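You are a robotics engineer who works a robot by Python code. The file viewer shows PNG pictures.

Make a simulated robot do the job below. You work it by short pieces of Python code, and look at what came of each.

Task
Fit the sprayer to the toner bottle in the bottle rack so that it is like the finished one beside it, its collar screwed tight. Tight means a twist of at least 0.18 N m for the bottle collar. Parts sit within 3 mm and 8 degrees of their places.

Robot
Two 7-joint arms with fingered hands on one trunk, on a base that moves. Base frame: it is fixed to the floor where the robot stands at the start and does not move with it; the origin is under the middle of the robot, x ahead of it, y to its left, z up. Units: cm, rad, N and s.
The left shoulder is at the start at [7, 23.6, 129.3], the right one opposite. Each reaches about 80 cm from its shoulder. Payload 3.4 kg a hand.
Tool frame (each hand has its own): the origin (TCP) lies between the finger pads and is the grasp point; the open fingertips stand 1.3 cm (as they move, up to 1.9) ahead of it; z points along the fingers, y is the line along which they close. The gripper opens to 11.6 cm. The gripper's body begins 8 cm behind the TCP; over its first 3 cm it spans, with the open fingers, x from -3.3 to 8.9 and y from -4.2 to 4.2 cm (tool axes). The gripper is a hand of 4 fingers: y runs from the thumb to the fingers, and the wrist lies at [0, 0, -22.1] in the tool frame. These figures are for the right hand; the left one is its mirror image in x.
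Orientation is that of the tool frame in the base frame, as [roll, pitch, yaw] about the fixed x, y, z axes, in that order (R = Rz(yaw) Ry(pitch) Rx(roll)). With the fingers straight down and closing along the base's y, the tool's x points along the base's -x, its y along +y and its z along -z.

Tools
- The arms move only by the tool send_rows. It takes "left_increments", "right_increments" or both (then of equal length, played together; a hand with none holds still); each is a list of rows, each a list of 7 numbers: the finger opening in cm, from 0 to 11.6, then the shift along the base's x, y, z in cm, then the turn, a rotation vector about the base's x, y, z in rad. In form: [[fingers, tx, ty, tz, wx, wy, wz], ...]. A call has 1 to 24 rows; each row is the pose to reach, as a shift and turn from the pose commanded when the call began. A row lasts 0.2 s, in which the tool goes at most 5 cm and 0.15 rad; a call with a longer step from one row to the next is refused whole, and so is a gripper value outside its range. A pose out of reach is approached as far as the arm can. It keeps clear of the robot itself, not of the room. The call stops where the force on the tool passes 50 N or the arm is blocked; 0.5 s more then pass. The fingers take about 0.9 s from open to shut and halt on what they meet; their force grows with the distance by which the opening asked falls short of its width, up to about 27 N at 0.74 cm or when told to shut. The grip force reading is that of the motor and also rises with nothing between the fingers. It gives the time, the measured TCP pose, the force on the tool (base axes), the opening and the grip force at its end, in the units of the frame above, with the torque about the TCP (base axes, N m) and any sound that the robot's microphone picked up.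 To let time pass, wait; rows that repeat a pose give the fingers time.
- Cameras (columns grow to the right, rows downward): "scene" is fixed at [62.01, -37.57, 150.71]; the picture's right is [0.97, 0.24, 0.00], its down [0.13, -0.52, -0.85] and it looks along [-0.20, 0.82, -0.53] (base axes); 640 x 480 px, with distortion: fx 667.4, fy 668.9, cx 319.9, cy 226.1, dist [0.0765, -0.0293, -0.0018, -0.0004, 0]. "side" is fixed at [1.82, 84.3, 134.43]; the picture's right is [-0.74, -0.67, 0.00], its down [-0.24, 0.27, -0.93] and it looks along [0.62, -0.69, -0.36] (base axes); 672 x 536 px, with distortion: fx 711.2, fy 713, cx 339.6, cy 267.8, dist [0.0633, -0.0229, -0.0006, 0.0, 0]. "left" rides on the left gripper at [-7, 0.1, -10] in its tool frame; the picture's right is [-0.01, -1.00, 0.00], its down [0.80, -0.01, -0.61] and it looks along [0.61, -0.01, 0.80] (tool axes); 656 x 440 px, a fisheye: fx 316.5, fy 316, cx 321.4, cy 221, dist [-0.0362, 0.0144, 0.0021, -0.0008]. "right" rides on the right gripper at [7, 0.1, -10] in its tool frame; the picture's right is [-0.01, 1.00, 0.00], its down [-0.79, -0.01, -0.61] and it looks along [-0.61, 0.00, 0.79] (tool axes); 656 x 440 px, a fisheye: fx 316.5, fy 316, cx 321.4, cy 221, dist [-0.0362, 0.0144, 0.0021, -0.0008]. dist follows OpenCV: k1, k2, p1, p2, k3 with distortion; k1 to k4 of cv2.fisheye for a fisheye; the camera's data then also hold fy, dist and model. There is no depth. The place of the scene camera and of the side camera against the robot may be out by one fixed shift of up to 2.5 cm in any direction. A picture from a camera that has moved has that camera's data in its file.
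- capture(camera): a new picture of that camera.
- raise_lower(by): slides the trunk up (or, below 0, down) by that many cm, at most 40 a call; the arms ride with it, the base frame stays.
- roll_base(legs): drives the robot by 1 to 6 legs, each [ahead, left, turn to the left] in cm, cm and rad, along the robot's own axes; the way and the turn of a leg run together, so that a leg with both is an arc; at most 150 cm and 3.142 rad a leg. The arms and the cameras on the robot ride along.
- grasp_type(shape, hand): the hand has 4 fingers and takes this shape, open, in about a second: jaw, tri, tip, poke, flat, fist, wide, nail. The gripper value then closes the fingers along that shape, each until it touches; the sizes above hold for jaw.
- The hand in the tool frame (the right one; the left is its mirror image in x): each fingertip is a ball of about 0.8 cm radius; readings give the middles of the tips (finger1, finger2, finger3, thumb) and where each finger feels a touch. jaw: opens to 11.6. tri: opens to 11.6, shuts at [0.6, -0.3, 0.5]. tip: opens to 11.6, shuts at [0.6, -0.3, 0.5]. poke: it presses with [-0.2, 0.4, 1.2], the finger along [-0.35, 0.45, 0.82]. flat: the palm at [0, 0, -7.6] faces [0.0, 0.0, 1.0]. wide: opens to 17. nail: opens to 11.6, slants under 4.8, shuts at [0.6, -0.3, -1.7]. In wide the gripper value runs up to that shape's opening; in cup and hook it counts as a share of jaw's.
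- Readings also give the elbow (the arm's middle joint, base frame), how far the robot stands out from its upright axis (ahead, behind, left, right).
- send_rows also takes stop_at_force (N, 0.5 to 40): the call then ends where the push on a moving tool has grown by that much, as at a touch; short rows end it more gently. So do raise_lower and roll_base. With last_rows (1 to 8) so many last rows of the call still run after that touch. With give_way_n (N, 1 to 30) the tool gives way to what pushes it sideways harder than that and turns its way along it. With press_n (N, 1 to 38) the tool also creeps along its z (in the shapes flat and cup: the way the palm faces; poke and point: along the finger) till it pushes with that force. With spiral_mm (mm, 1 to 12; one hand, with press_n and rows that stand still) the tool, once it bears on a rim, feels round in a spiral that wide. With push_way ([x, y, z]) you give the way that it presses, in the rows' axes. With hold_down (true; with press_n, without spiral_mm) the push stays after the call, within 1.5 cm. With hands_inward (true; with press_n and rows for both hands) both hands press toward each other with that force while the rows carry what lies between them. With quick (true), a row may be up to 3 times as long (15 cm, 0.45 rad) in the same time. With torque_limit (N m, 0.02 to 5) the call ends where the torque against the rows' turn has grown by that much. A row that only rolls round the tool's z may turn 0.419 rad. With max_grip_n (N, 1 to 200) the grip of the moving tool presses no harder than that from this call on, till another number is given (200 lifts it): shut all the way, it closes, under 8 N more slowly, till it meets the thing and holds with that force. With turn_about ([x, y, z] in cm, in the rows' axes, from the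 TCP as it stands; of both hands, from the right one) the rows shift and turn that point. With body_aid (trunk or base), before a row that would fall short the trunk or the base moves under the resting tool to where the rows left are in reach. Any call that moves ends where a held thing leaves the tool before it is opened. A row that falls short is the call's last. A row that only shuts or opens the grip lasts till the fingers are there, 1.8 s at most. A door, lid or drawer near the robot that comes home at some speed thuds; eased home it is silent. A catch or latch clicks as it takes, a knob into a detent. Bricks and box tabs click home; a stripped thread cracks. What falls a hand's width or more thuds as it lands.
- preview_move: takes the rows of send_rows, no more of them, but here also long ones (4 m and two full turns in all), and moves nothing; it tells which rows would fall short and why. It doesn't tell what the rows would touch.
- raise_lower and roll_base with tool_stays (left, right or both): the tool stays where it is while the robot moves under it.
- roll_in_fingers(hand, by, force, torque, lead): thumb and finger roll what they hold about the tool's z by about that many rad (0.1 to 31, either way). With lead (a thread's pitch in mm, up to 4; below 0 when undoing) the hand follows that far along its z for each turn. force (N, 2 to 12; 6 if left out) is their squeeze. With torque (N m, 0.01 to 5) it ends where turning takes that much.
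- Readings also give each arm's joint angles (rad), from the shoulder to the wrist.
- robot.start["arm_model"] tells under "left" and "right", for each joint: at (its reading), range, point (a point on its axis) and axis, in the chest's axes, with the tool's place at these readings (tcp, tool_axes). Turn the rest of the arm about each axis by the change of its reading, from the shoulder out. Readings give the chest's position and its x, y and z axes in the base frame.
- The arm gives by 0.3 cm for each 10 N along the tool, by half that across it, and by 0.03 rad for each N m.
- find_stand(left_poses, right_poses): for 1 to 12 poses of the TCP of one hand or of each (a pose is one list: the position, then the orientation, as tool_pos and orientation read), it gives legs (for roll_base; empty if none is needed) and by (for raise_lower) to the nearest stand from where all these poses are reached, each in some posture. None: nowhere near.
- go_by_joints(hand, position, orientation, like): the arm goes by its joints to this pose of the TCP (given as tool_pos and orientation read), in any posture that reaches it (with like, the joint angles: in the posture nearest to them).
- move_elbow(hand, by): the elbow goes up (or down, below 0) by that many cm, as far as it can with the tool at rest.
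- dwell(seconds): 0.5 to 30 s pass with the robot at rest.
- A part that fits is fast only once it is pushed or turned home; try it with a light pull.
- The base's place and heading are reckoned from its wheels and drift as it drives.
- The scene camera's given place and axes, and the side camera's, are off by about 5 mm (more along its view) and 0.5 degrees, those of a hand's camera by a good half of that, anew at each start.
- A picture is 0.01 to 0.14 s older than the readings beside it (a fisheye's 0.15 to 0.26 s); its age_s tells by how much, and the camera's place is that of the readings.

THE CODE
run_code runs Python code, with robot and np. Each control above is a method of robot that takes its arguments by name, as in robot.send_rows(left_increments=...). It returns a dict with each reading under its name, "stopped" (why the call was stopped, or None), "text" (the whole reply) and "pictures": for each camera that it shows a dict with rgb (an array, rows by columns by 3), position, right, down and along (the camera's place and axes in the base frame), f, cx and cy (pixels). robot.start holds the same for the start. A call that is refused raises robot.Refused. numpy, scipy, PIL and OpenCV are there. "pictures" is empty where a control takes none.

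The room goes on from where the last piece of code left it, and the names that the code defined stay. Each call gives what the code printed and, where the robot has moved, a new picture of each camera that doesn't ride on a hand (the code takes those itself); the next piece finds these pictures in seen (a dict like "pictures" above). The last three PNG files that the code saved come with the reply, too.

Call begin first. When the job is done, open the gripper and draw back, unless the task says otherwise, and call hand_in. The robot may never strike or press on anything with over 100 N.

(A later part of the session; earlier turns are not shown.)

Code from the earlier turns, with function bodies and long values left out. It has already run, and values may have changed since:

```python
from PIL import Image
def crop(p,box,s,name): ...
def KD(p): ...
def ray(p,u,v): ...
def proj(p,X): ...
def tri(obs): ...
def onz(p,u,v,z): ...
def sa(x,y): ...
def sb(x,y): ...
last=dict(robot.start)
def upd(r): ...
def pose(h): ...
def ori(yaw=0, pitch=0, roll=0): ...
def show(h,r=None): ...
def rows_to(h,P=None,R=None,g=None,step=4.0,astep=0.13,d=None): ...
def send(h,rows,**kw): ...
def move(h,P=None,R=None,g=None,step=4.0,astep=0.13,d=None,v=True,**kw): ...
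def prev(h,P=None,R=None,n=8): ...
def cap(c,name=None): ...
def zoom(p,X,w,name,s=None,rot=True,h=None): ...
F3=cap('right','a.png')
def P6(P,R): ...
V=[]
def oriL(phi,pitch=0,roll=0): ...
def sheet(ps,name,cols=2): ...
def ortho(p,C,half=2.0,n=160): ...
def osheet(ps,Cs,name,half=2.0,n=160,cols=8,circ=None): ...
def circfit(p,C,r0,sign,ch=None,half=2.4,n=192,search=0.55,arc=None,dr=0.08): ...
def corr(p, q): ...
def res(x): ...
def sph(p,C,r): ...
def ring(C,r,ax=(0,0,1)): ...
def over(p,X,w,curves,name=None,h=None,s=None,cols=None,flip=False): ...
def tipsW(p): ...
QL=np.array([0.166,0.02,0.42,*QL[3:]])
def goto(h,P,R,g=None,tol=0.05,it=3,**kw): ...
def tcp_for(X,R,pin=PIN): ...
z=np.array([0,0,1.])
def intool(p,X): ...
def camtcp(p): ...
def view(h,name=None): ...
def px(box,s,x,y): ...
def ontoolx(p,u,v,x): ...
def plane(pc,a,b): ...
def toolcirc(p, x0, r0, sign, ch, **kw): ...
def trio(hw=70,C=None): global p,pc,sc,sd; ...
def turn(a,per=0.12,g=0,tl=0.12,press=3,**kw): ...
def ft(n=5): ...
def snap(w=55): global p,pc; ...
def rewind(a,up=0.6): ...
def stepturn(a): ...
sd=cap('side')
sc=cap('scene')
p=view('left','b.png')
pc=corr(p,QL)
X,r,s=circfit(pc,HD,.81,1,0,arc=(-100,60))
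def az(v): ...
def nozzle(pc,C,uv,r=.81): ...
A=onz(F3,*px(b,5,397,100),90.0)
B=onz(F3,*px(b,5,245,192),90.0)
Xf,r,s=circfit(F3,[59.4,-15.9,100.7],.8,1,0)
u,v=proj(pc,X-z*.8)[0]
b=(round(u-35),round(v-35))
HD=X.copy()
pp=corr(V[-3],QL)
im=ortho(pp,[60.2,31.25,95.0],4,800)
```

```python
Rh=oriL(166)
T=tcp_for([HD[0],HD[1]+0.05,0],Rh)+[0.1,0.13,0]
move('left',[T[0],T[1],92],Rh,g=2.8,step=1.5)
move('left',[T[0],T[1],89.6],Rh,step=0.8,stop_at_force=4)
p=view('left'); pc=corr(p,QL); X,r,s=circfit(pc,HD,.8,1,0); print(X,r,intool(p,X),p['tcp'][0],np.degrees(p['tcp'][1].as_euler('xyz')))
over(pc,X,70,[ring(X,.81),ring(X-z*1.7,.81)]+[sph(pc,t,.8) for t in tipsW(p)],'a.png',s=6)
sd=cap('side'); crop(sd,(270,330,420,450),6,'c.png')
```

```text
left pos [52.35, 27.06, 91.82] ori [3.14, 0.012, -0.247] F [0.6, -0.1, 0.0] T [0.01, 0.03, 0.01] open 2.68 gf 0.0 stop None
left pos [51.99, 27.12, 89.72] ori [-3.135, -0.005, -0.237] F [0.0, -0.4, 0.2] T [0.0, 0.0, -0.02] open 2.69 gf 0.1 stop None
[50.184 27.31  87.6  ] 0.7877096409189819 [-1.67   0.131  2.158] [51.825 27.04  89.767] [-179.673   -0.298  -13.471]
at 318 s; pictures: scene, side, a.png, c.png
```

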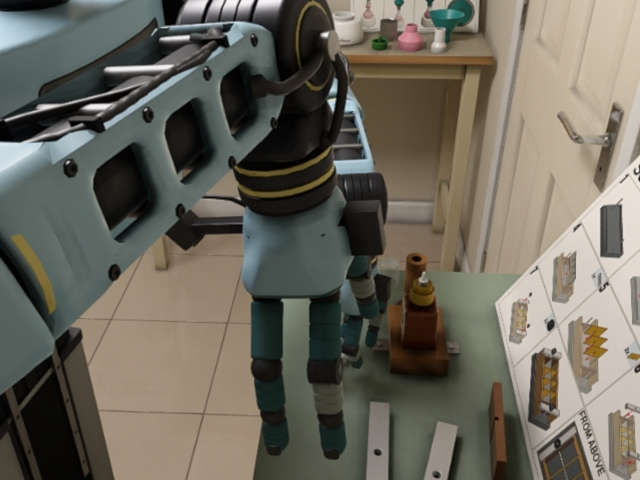

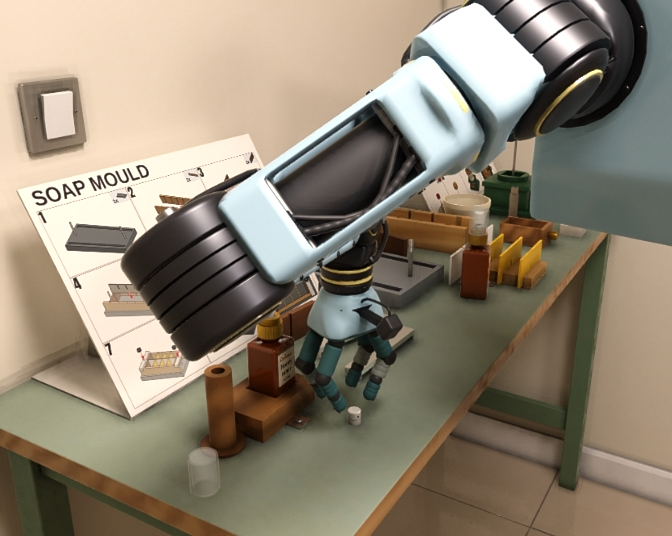

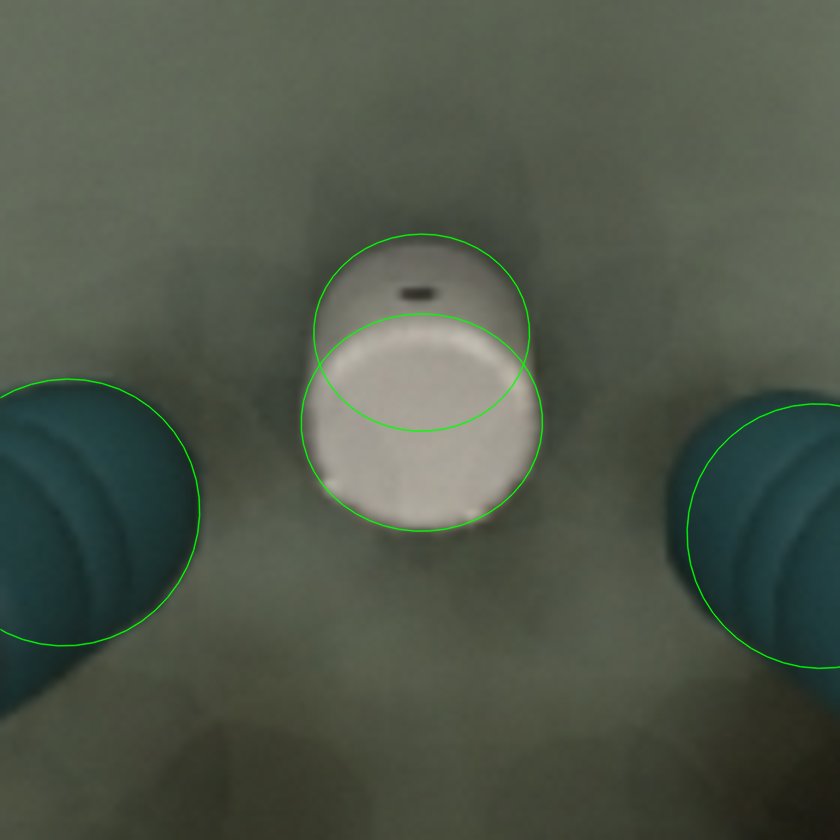

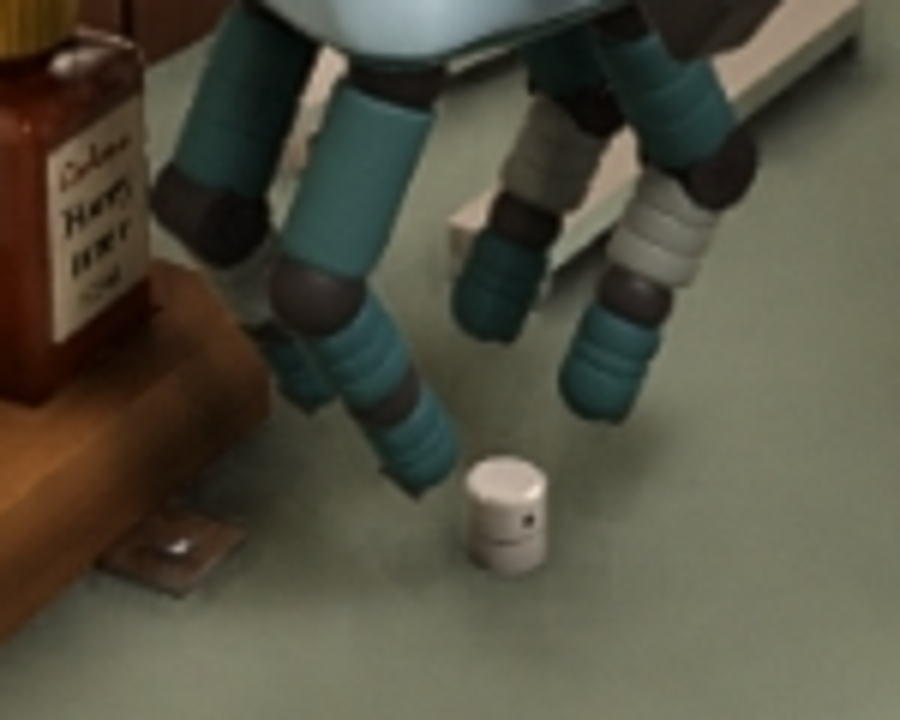

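```python
move('left',d=pose('left')[1].apply([0.23,0.05,0.5]))
move('left',d=[0,0,-2.0],step=0.2,stop_at_force=3)
p=view('left'); pc=corr(p,QL); X,r,s=circfit(pc,HD,.8,1,0); print(X,r,intool(p,X),p['tcp'][0],last['left_mean force'])
over(pc,X,70,[ring(X,.81),ring(X-z*1.7,.81)]+[sph(pc,t,.8) for t in tipsW(p)],'a.png',s=6)
sd=cap('side'); crop(sd,(270,330,420,450),6,'c.png')
```

```text
left pos [52.11, 27.04, 89.44] ori [-3.135, -0.005, -0.239] F [-0.6, 0.7, 0.5] T [-0.01, 0.01, 0.0] open 2.69 gf 0.0 stop None
left pos [52.28, 26.86, 87.41] ori [-3.135, -0.003, -0.239] F [0.7, 0.8, 1.6] T [0.0, 0.03, -0.02] open 2.73 gf 0.1 stop stopped in row 10 (left hand): the force on the tool changed by as much as was asked; the commanded pose now lies on the row's line, as far along as the tool got
[50.22  27.414 87.6  ] 0.7848679046741975 [-1.948  0.046 -0.173] [52.125 27.005 87.437] [0.23, -0.17, 0.6]
at 322 s; pictures: scene, side, a.png, c.png
```

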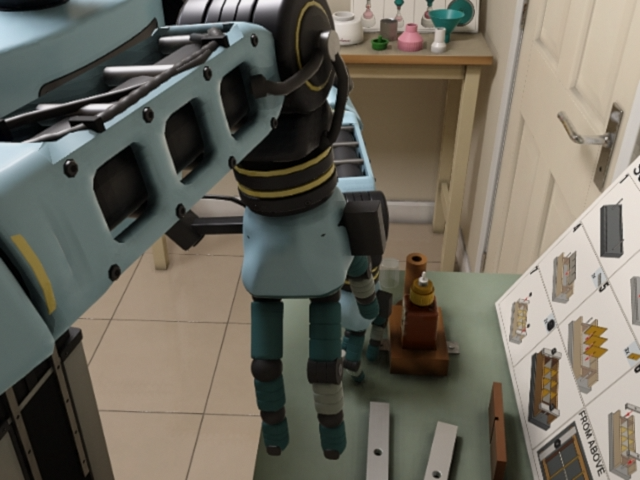

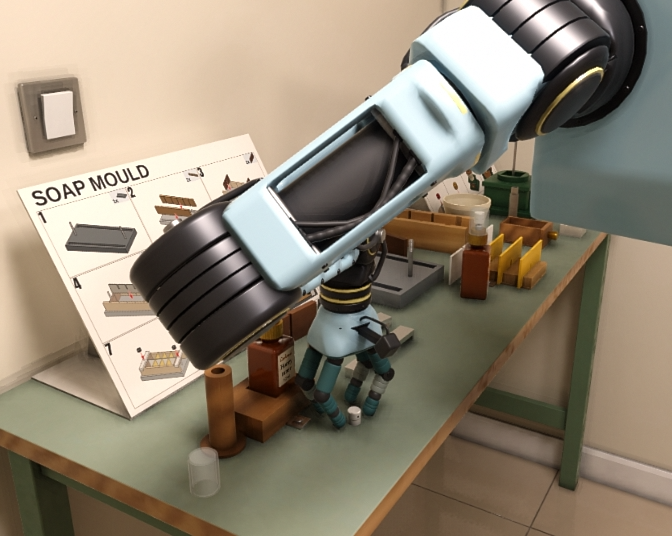

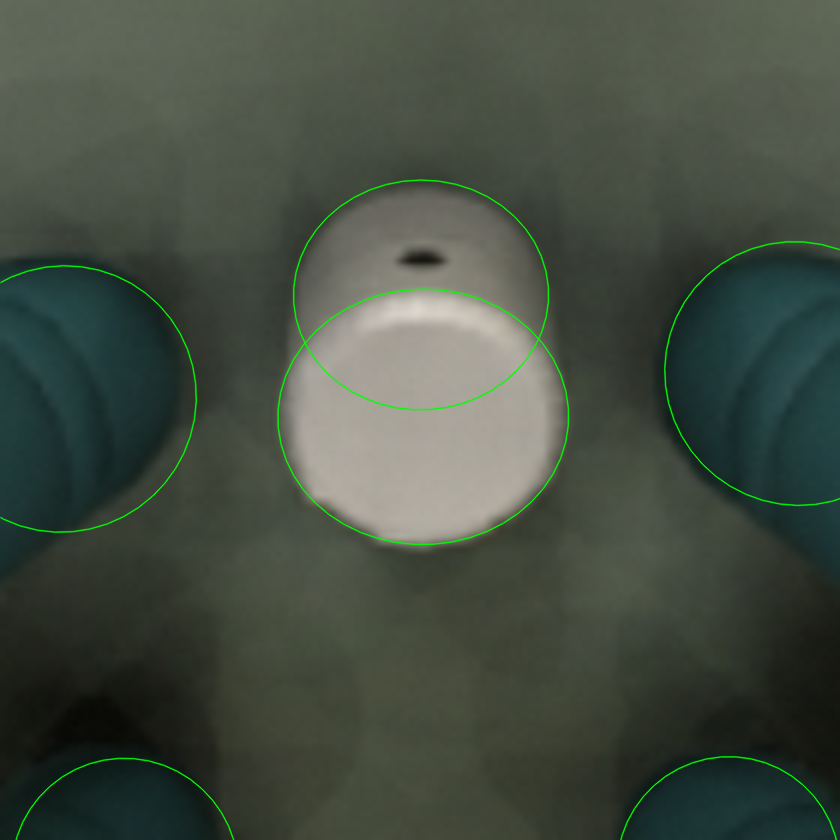

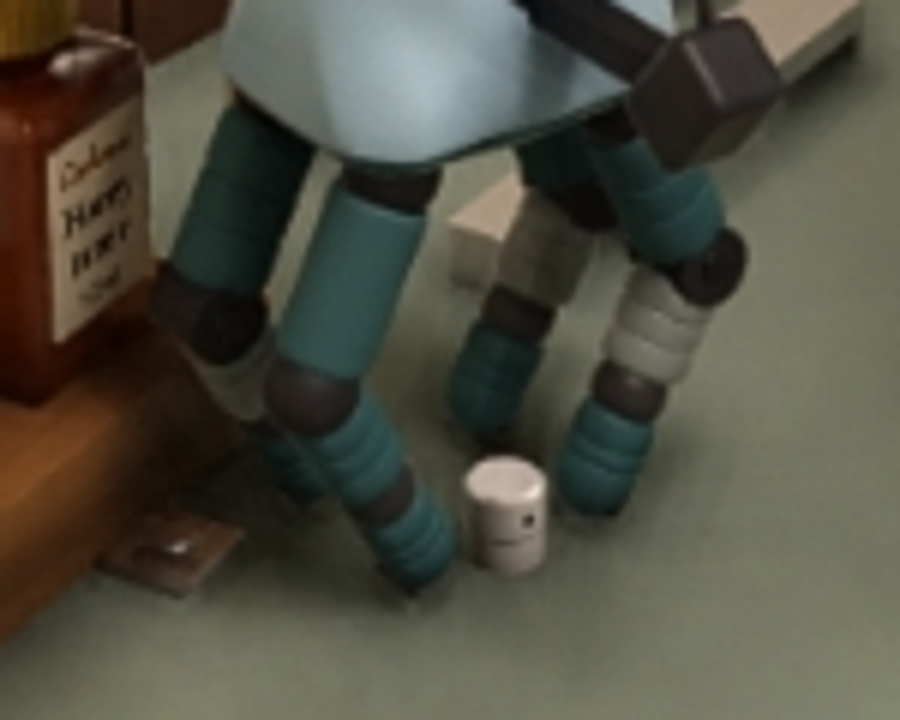

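```python
move('left',d=[0,0,0.1])
send('left',[[2.1,0,0,0,0,0,0]]*2,max_grip_n=7)
send('left',[[0,0,0,0,0,0,0]]*3,max_grip_n=7); print(last['left_fingertips'],last['left_touch'],last['left_mean force'],last['left_finger_force'])
p=view('left'); pc=corr(p,QL); i1=over(pc,p['tcp'][0]+p['tcp'][1].apply([-1.9,0,0.2]),50,[],s=7)
move('left',d=[0,0,3],step=0.6)
p=view('left'); pc=corr(p,QL); i2=over(pc,p['tcp'][0]+p['tcp'][1].apply([-1.9,0,0.2]),50,[],s=7)
Image.fromarray(np.hstack([i1,i2])).save('a.png')
sd=cap('side'); crop(sd,(310,350,400,440),9,'c.png'); print(last['left_fingertips'],last['left_touch'])
```

```text
left pos [52.18, 27.03, 87.51] ori [-3.135, -0.005, -0.237] F [-0.6, 0.4, -0.1] T [0.0, -0.04, 0.05] open 2.79 gf 0.0 stop None
[[-1.94, 1.37, 0.54], [1.94, 0.61, 0.47], [1.86, -0.51, 0.32], [-1.82, -1.37, 0.45]] [[-1.73, 0.85, 0.54], None, None, [-1.89, -0.63, 0.29]] [0.0, -0.06, 0.32] 6.7
left pos [52.18, 26.98, 90.43] ori [-3.135, -0.005, -0.237] F [0.1, 0.1, -0.1] T [0.01, 0.0, 0.01] open 0.77 gf 7.0 stop None
[[-1.94, 1.37, 0.54], [1.94, 0.61, 0.47], [1.9, -0.6, 0.43], [-1.82, -1.37, 0.45]] [[-1.83, 0.85, 0.5], None, None, [-1.89, -0.71, 0.41]]
at 328 s; pictures: scene, side, a.png, c.png
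```

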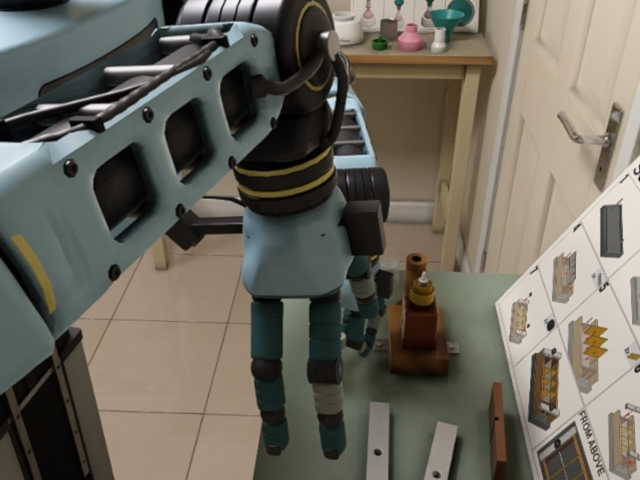

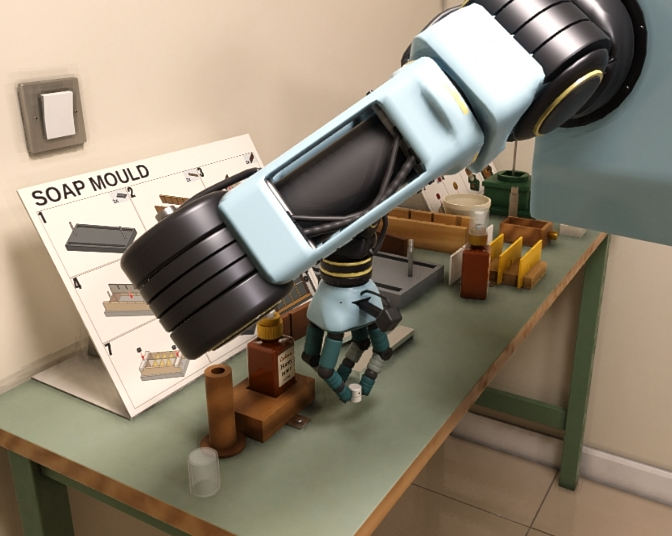

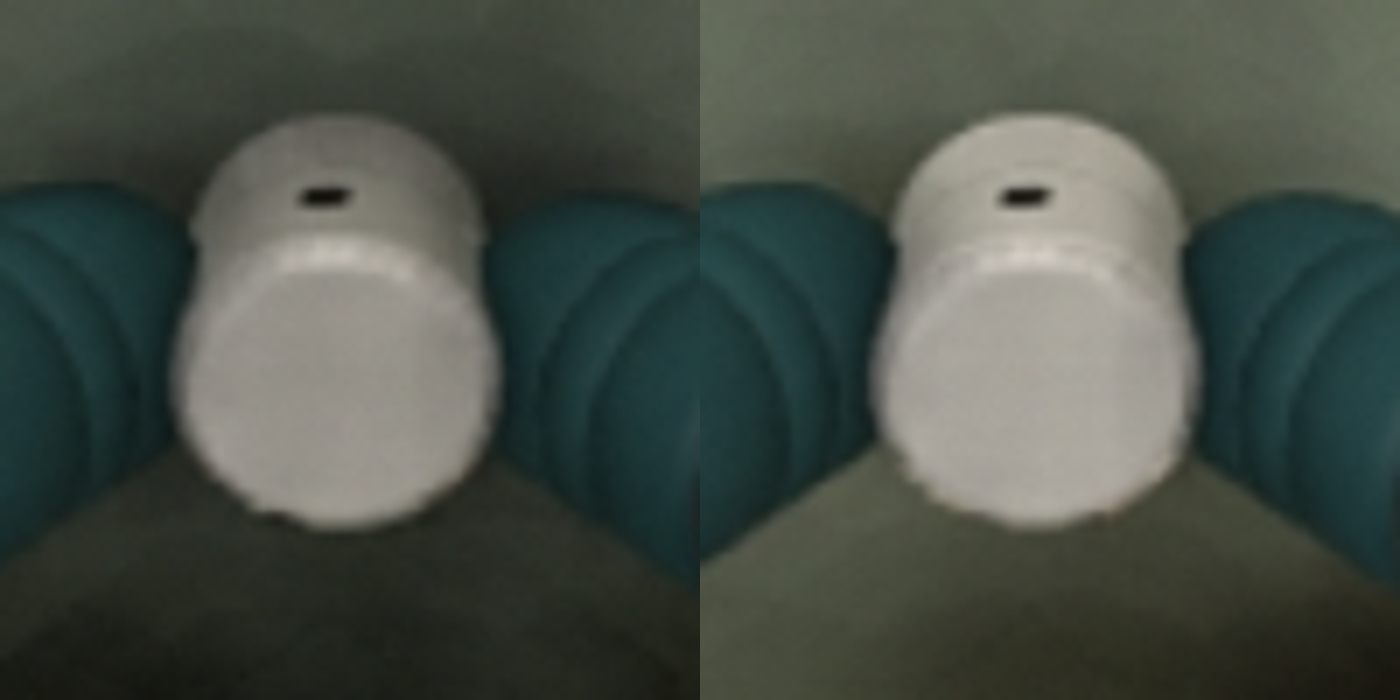

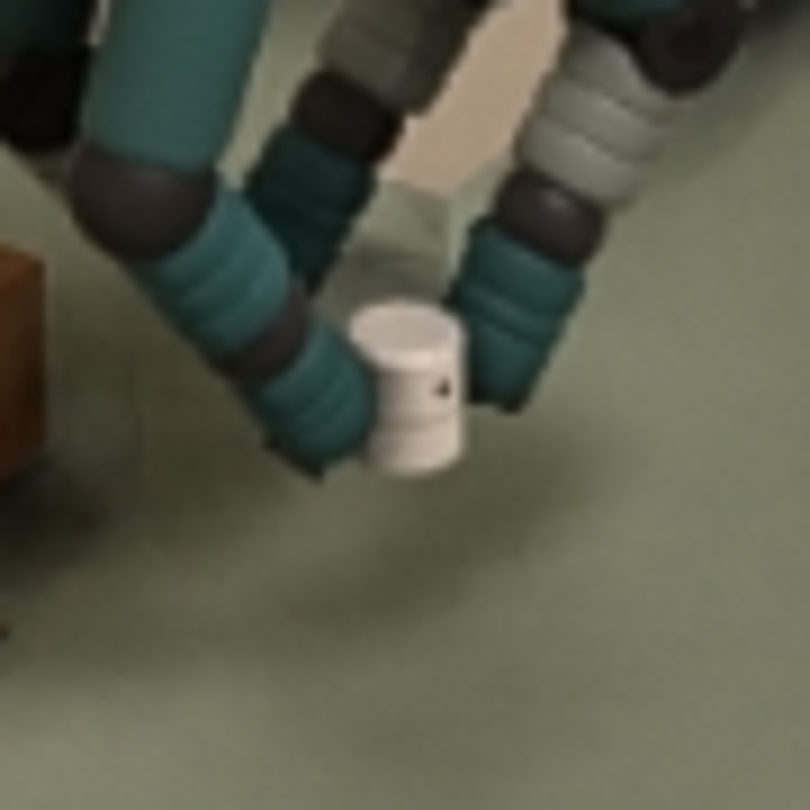

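```python
move('left',d=[0,0,14.5],step=2.5)
Rp=oriL(187.5)
T=tcp_for([60.18,31.25,0],Rp)+[0.1,0.13,0]
move('left',[T[0],T[1],105.5],Rp,step=2)
move('left',[T[0],T[1],105.2],Rp,step=2)
p=view('left'); pc=corr(p,QL)
th,r,Xh=toolcirc(p,[-1.9,0.05,-0.15],.8,1,0,arc=(-70,70)); print('head',th,r)
X,r,s=circfit(pc,[60.18,31.25,98.35],1.27,1,0,arc=(100,270)); print('collar',X,r,intool(p,X),p['tcp'][0],np.degrees(p['tcp'][1].as_euler('xyz')))
Xh=p['tcp'][0]+p['tcp'][1].apply([-1.93,0.05,-0.15])
over(pc,X+z*3.5,60,[ring(X,1.27),ring(X+z*.7,.58),ring(X+z*1.8,.19),ring(Xh,.81),ring(Xh-z*1.65,.81)],'a.png',s=8)
```

```text
left pos [52.26, 27.02, 104.91] ori [-3.135, -0.005, -0.239] F [-0.4, 1.1, -0.3] T [0.01, 0.0, -0.04] open 0.77 gf 7.2 stop None
left pos [62.15, 31.7, 105.37] ori [3.138, -0.004, 0.129] F [-0.1, -0.2, 1.0] T [-0.03, 0.0, 0.0] open 0.77 gf 6.4 stop None
left pos [62.13, 31.62, 105.14] ori [3.138, -0.004, 0.127] F [-0.4, -1.1, -0.1] T [-0.01, 0.0, 0.03] open 0.77 gf 6.9 stop None
head [-1.997  0.097 -0.15 ] 0.8530145408631352
collar [60.12  31.219 98.35 ] 1.2531113853773133 [-1.888  0.085  6.889] [ 61.956  31.542 105.246] [179.997  -0.212   7.378]
at 332 s; pictures: scene, side, a.png
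```

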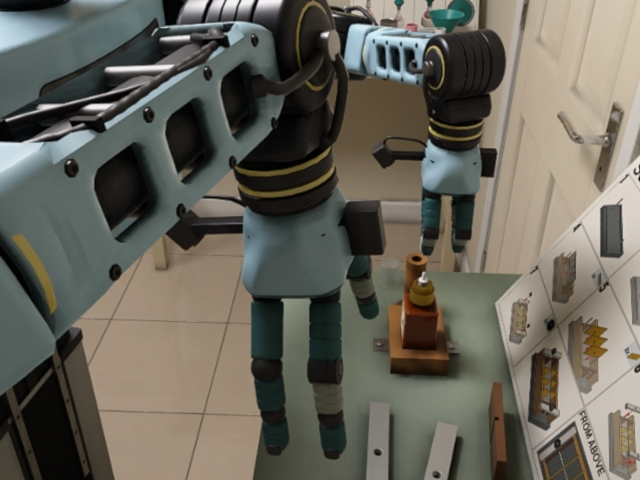

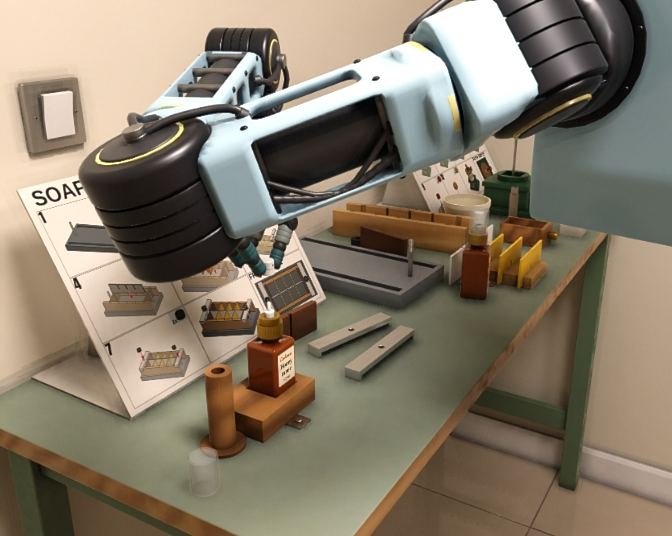

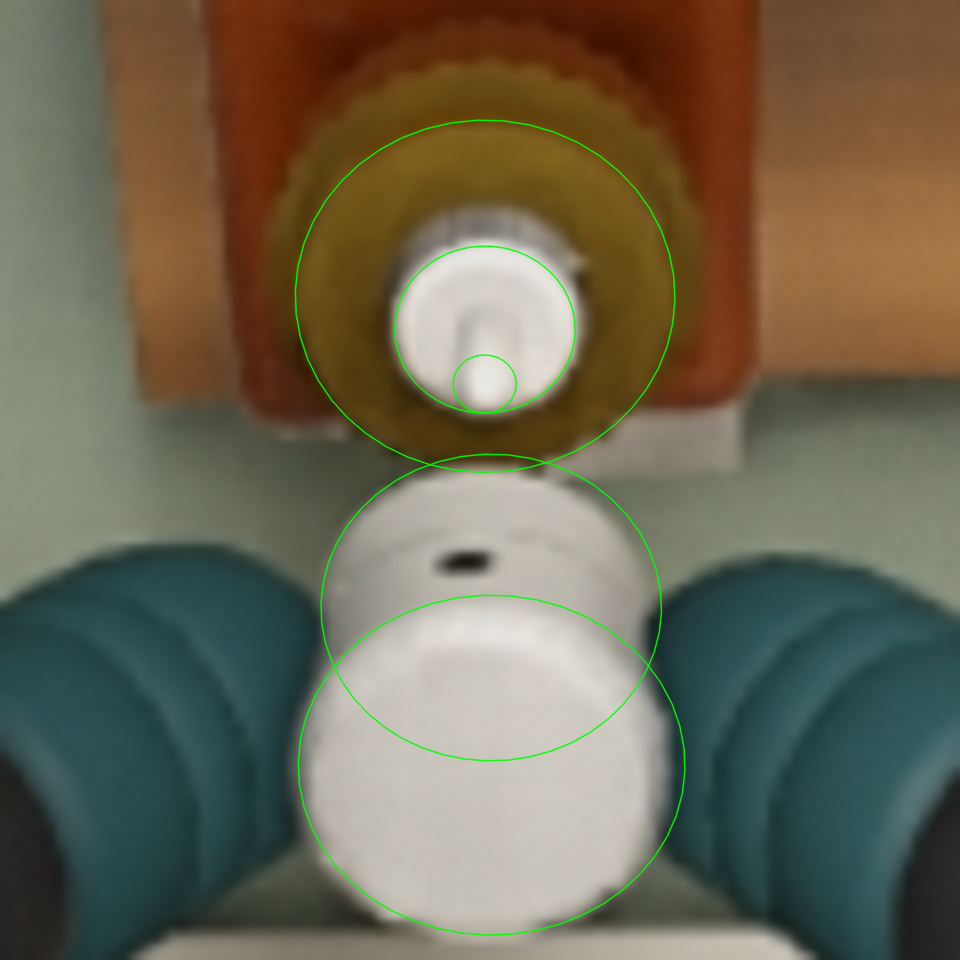

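```python
move('left',d=[0,0,-3.2],step=0.6,stop_at_force=3)
p=view('left'); pc=corr(p,QL)
X,r,s=circfit(pc,[60.15,31.22,98.35],1.27,1,0,arc=(110,265)); print('collar',X,r,intool(p,X),p['tcp'][0])
over(pc,X+z*2,60,[ring(X,1.27),ring(X+z*.7,.58)],'a.png',s=8)
sd=cap('side'); crop(sd,(240,275,300,345),13,'c.png'); sc=cap('scene'); crop(sc,(400,245,450,310),14,'b.png')
```

```text
left pos [62.05, 31.64, 102.26] ori [3.138, -0.004, 0.127] F [0.1, -0.1, 0.5] T [-0.01, 0.0, 0.0] open 0.77 gf 6.8 stop None
collar [60.245 31.229 98.35 ] 1.2721689297621972 [-1.872  0.095  3.822] [ 62.073  31.568 102.179]
at 335 s; pictures: scene, side, a.png, c.png, b.png
```

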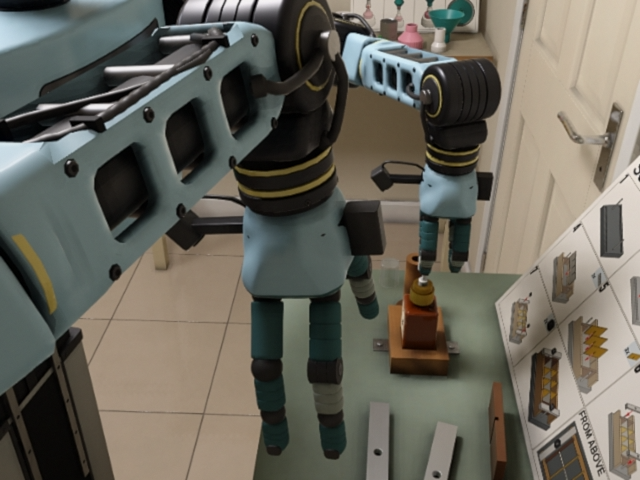

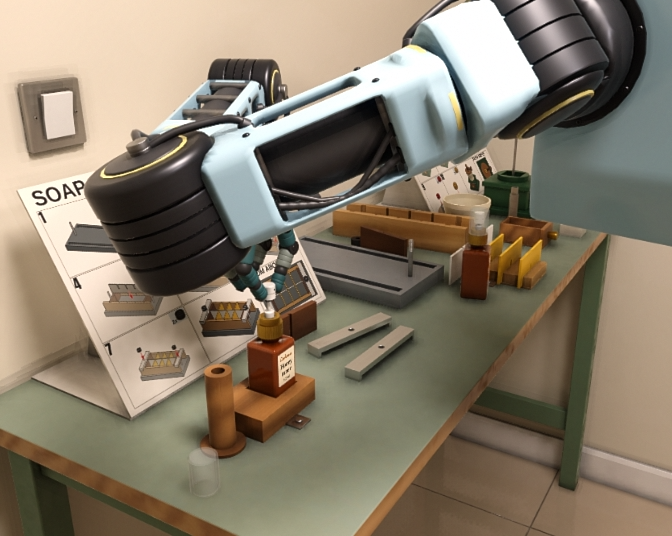

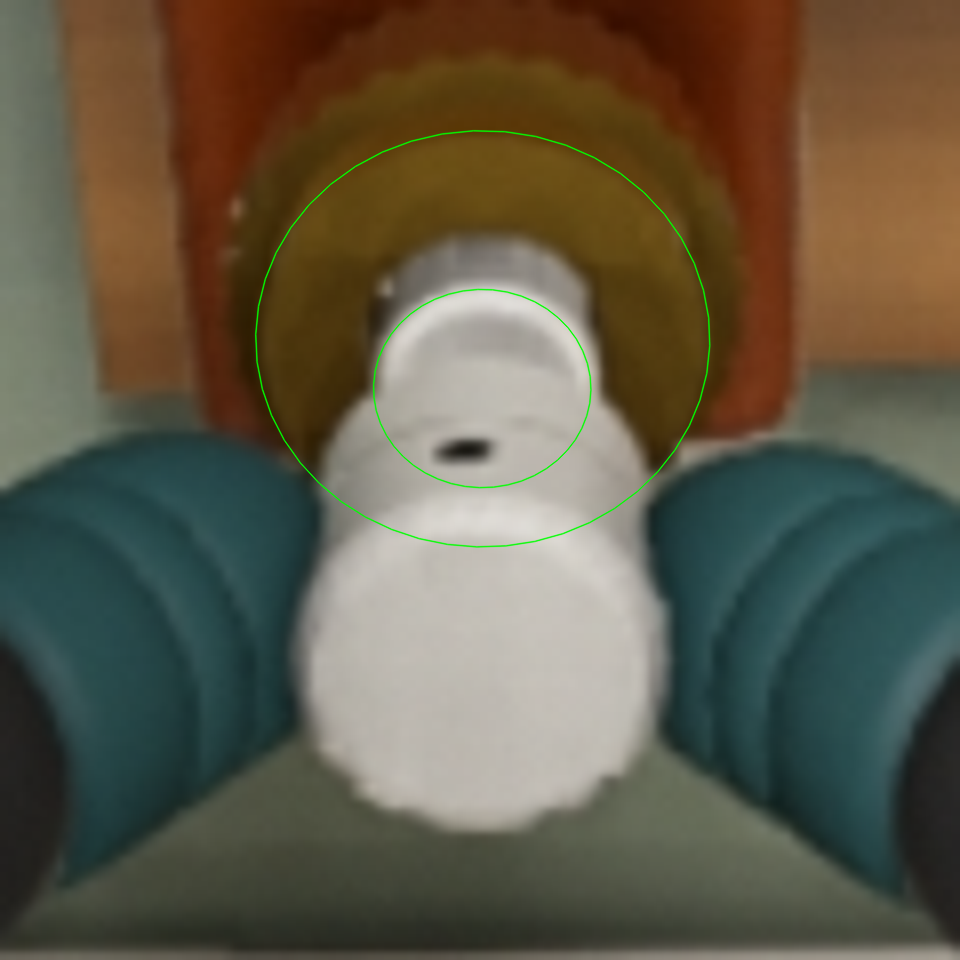

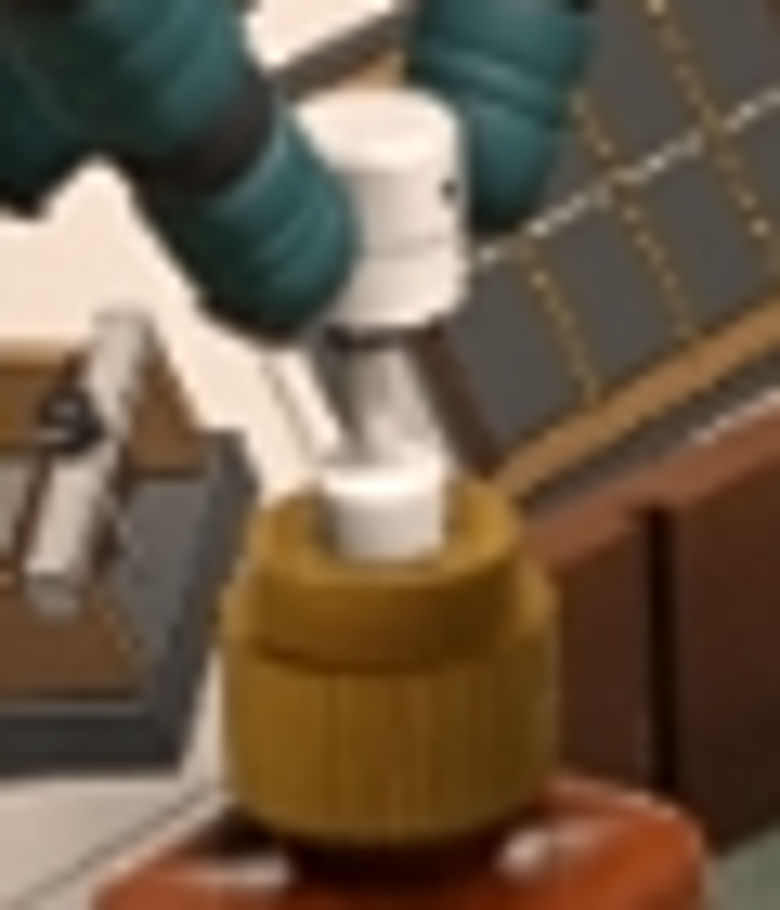

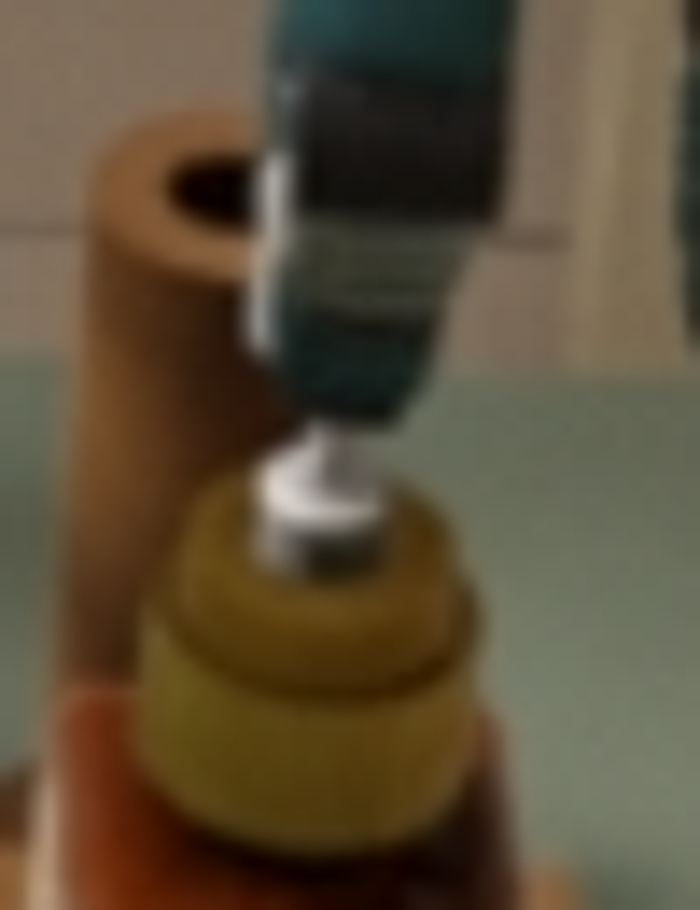

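```python
move('left',d=[0.03,0,-1.6],step=0.08,stop_at_force=3)
def trio2():
    global p,pc,sd,sc
    p=view('left'); pc=corr(p,QL); print(p['tcp'][0],last['left_mean force'],last['left_fingertips'],last['left_touch'])
    over(pc,[60.2,31.23,100],60,[],'a.png',s=8)
    sd=cap('side'); crop(sd,(240,275,300,345),13,'c.png'); sc=cap('scene'); crop(sc,(400,245,450,310),14,'b.png')
print(last['text'][-300:]); trio2()
```

```text
left pos [62.15, 31.56, 101.47] ori [3.138, -0.002, 0.127] F [-1.2, 0.3, -0.4] T [-0.01, 0.03, -0.02] open 0.77 gf 7.4 stop stopped in row 14 (left hand): the force on the tool changed by as much as was asked; the commanded pose now lies on the row's line, as far along as the tool got
3, 52.1, 51.3]
chest position: [22.05, 10.24, 129.55]
chest axes: [[1.0, 0.0054, -0.0023], [-0.0054, 1.0, -0.0002], [0.0023, 0.0002, 1.0]]
stopped in row 14 (left hand): the force on the tool changed by as much as was asked; the commanded pose now lies on the row's line, as far along as the tool got
[ 62.07   31.42  101.602] [-0.42, 0.41, 0.16] [[-1.94, 1.37, 0.54], [1.94, 0.61, 0.47], [1.9, -0.6, 0.43], [-1.82, -1.37, 0.45]] [[-1.77, 0.81, 0.53], None, None, [-1.91, -0.84, 0.56]]
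at 338 s; pictures: scene, side, a.png, c.png, b.png
```

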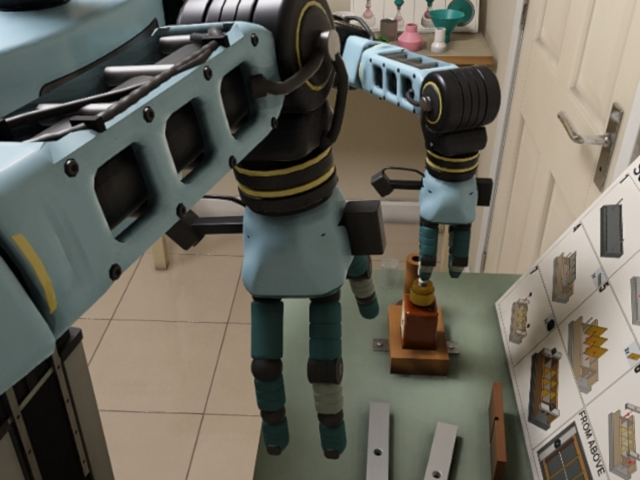

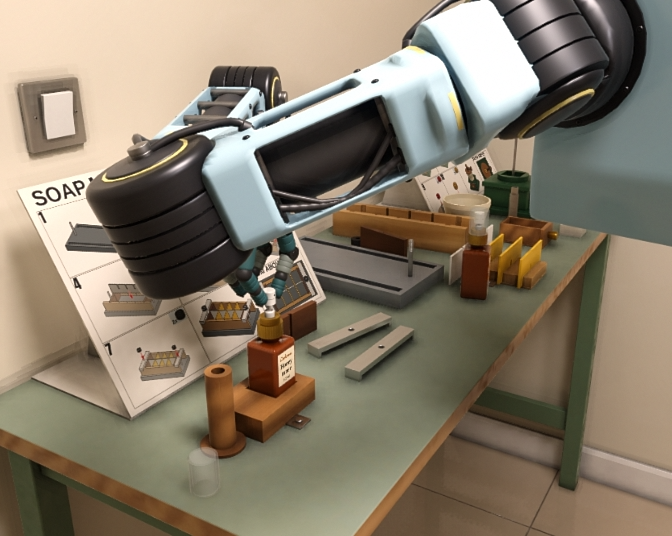

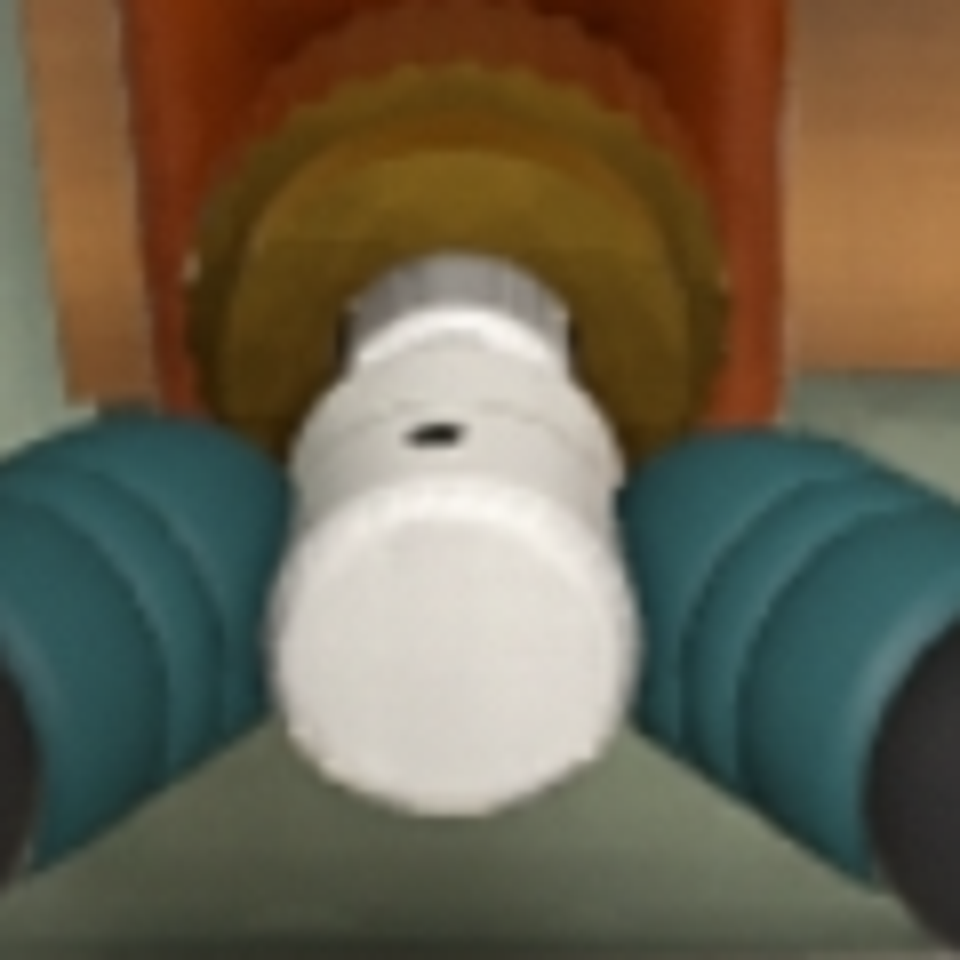

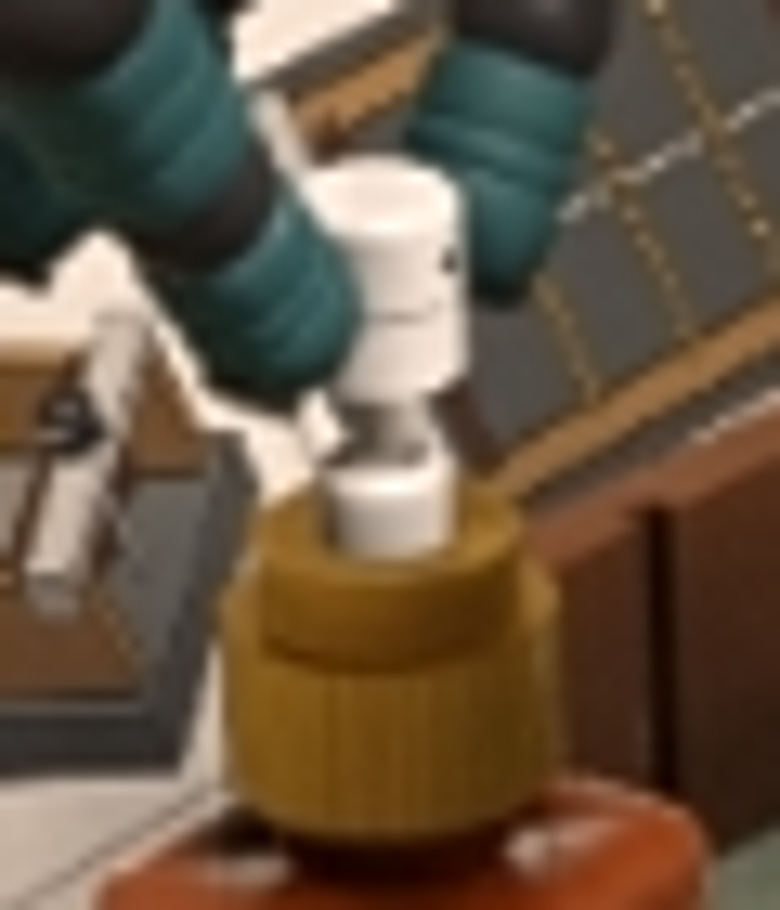

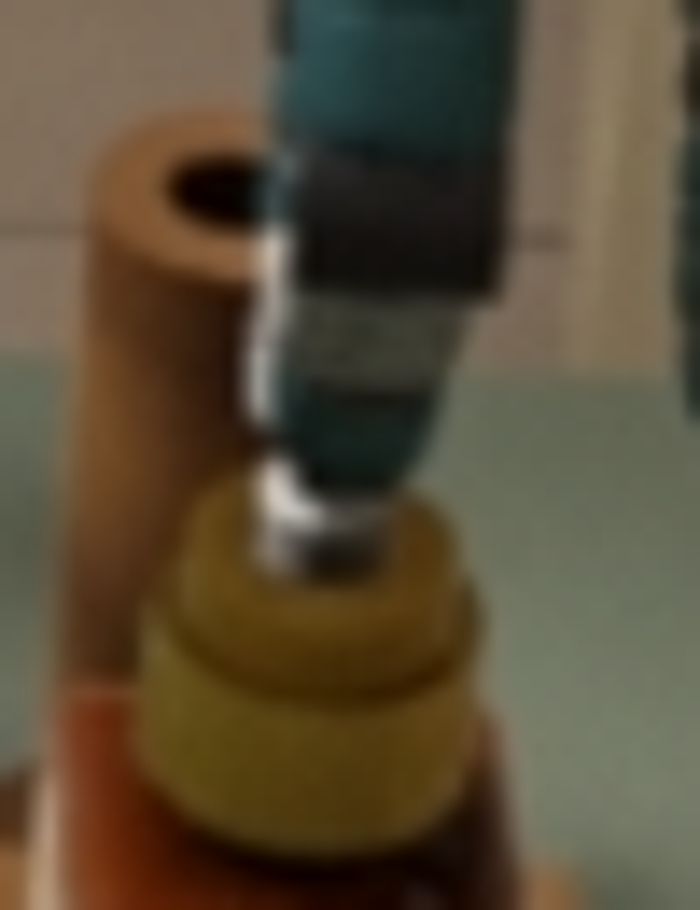

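```python
send('left',[[0,0,0,0,0,0,0]]*2,max_grip_n=11)
r=send('left',[[0,0,0,0,0,0,0]]*8,press_n=4); show('left'); print(r['text'][-250:]); trio2()
```

```text
left pos [62.19, 31.57, 101.43] ori [3.14, 0.002, 0.13] F [0.3, -0.1, 4.4] T [0.01, 0.07, 0.0] open 0.74 gf 11.1 stop None
49]
trunk travel left (down, up): [-80.2, 13.8]
robot x, y, heading: [21.6, 10.01, 0.002]
stands out: [45.5, 26.3, 52.1, 51.3]
chest position: [22.03, 10.15, 129.62]
chest axes: [[1.0, 0.0054, -0.0017], [-0.0054, 1.0, -0.0001], [0.0017, 0.0001, 1.0]]
[ 62.085  31.524 101.378] [-0.36, 0.35, 4.02] [[-1.79, 1.31, 0.48], [1.94, 0.61, 0.47], [1.85, -0.51, 0.37], [-1.83, -1.27, 0.39]] [[-1.73, 0.83, 0.36], None, None, [-1.89, -0.82, 0.36]]
at 341 s; pictures: scene, side, a.png, c.png, b.png
```

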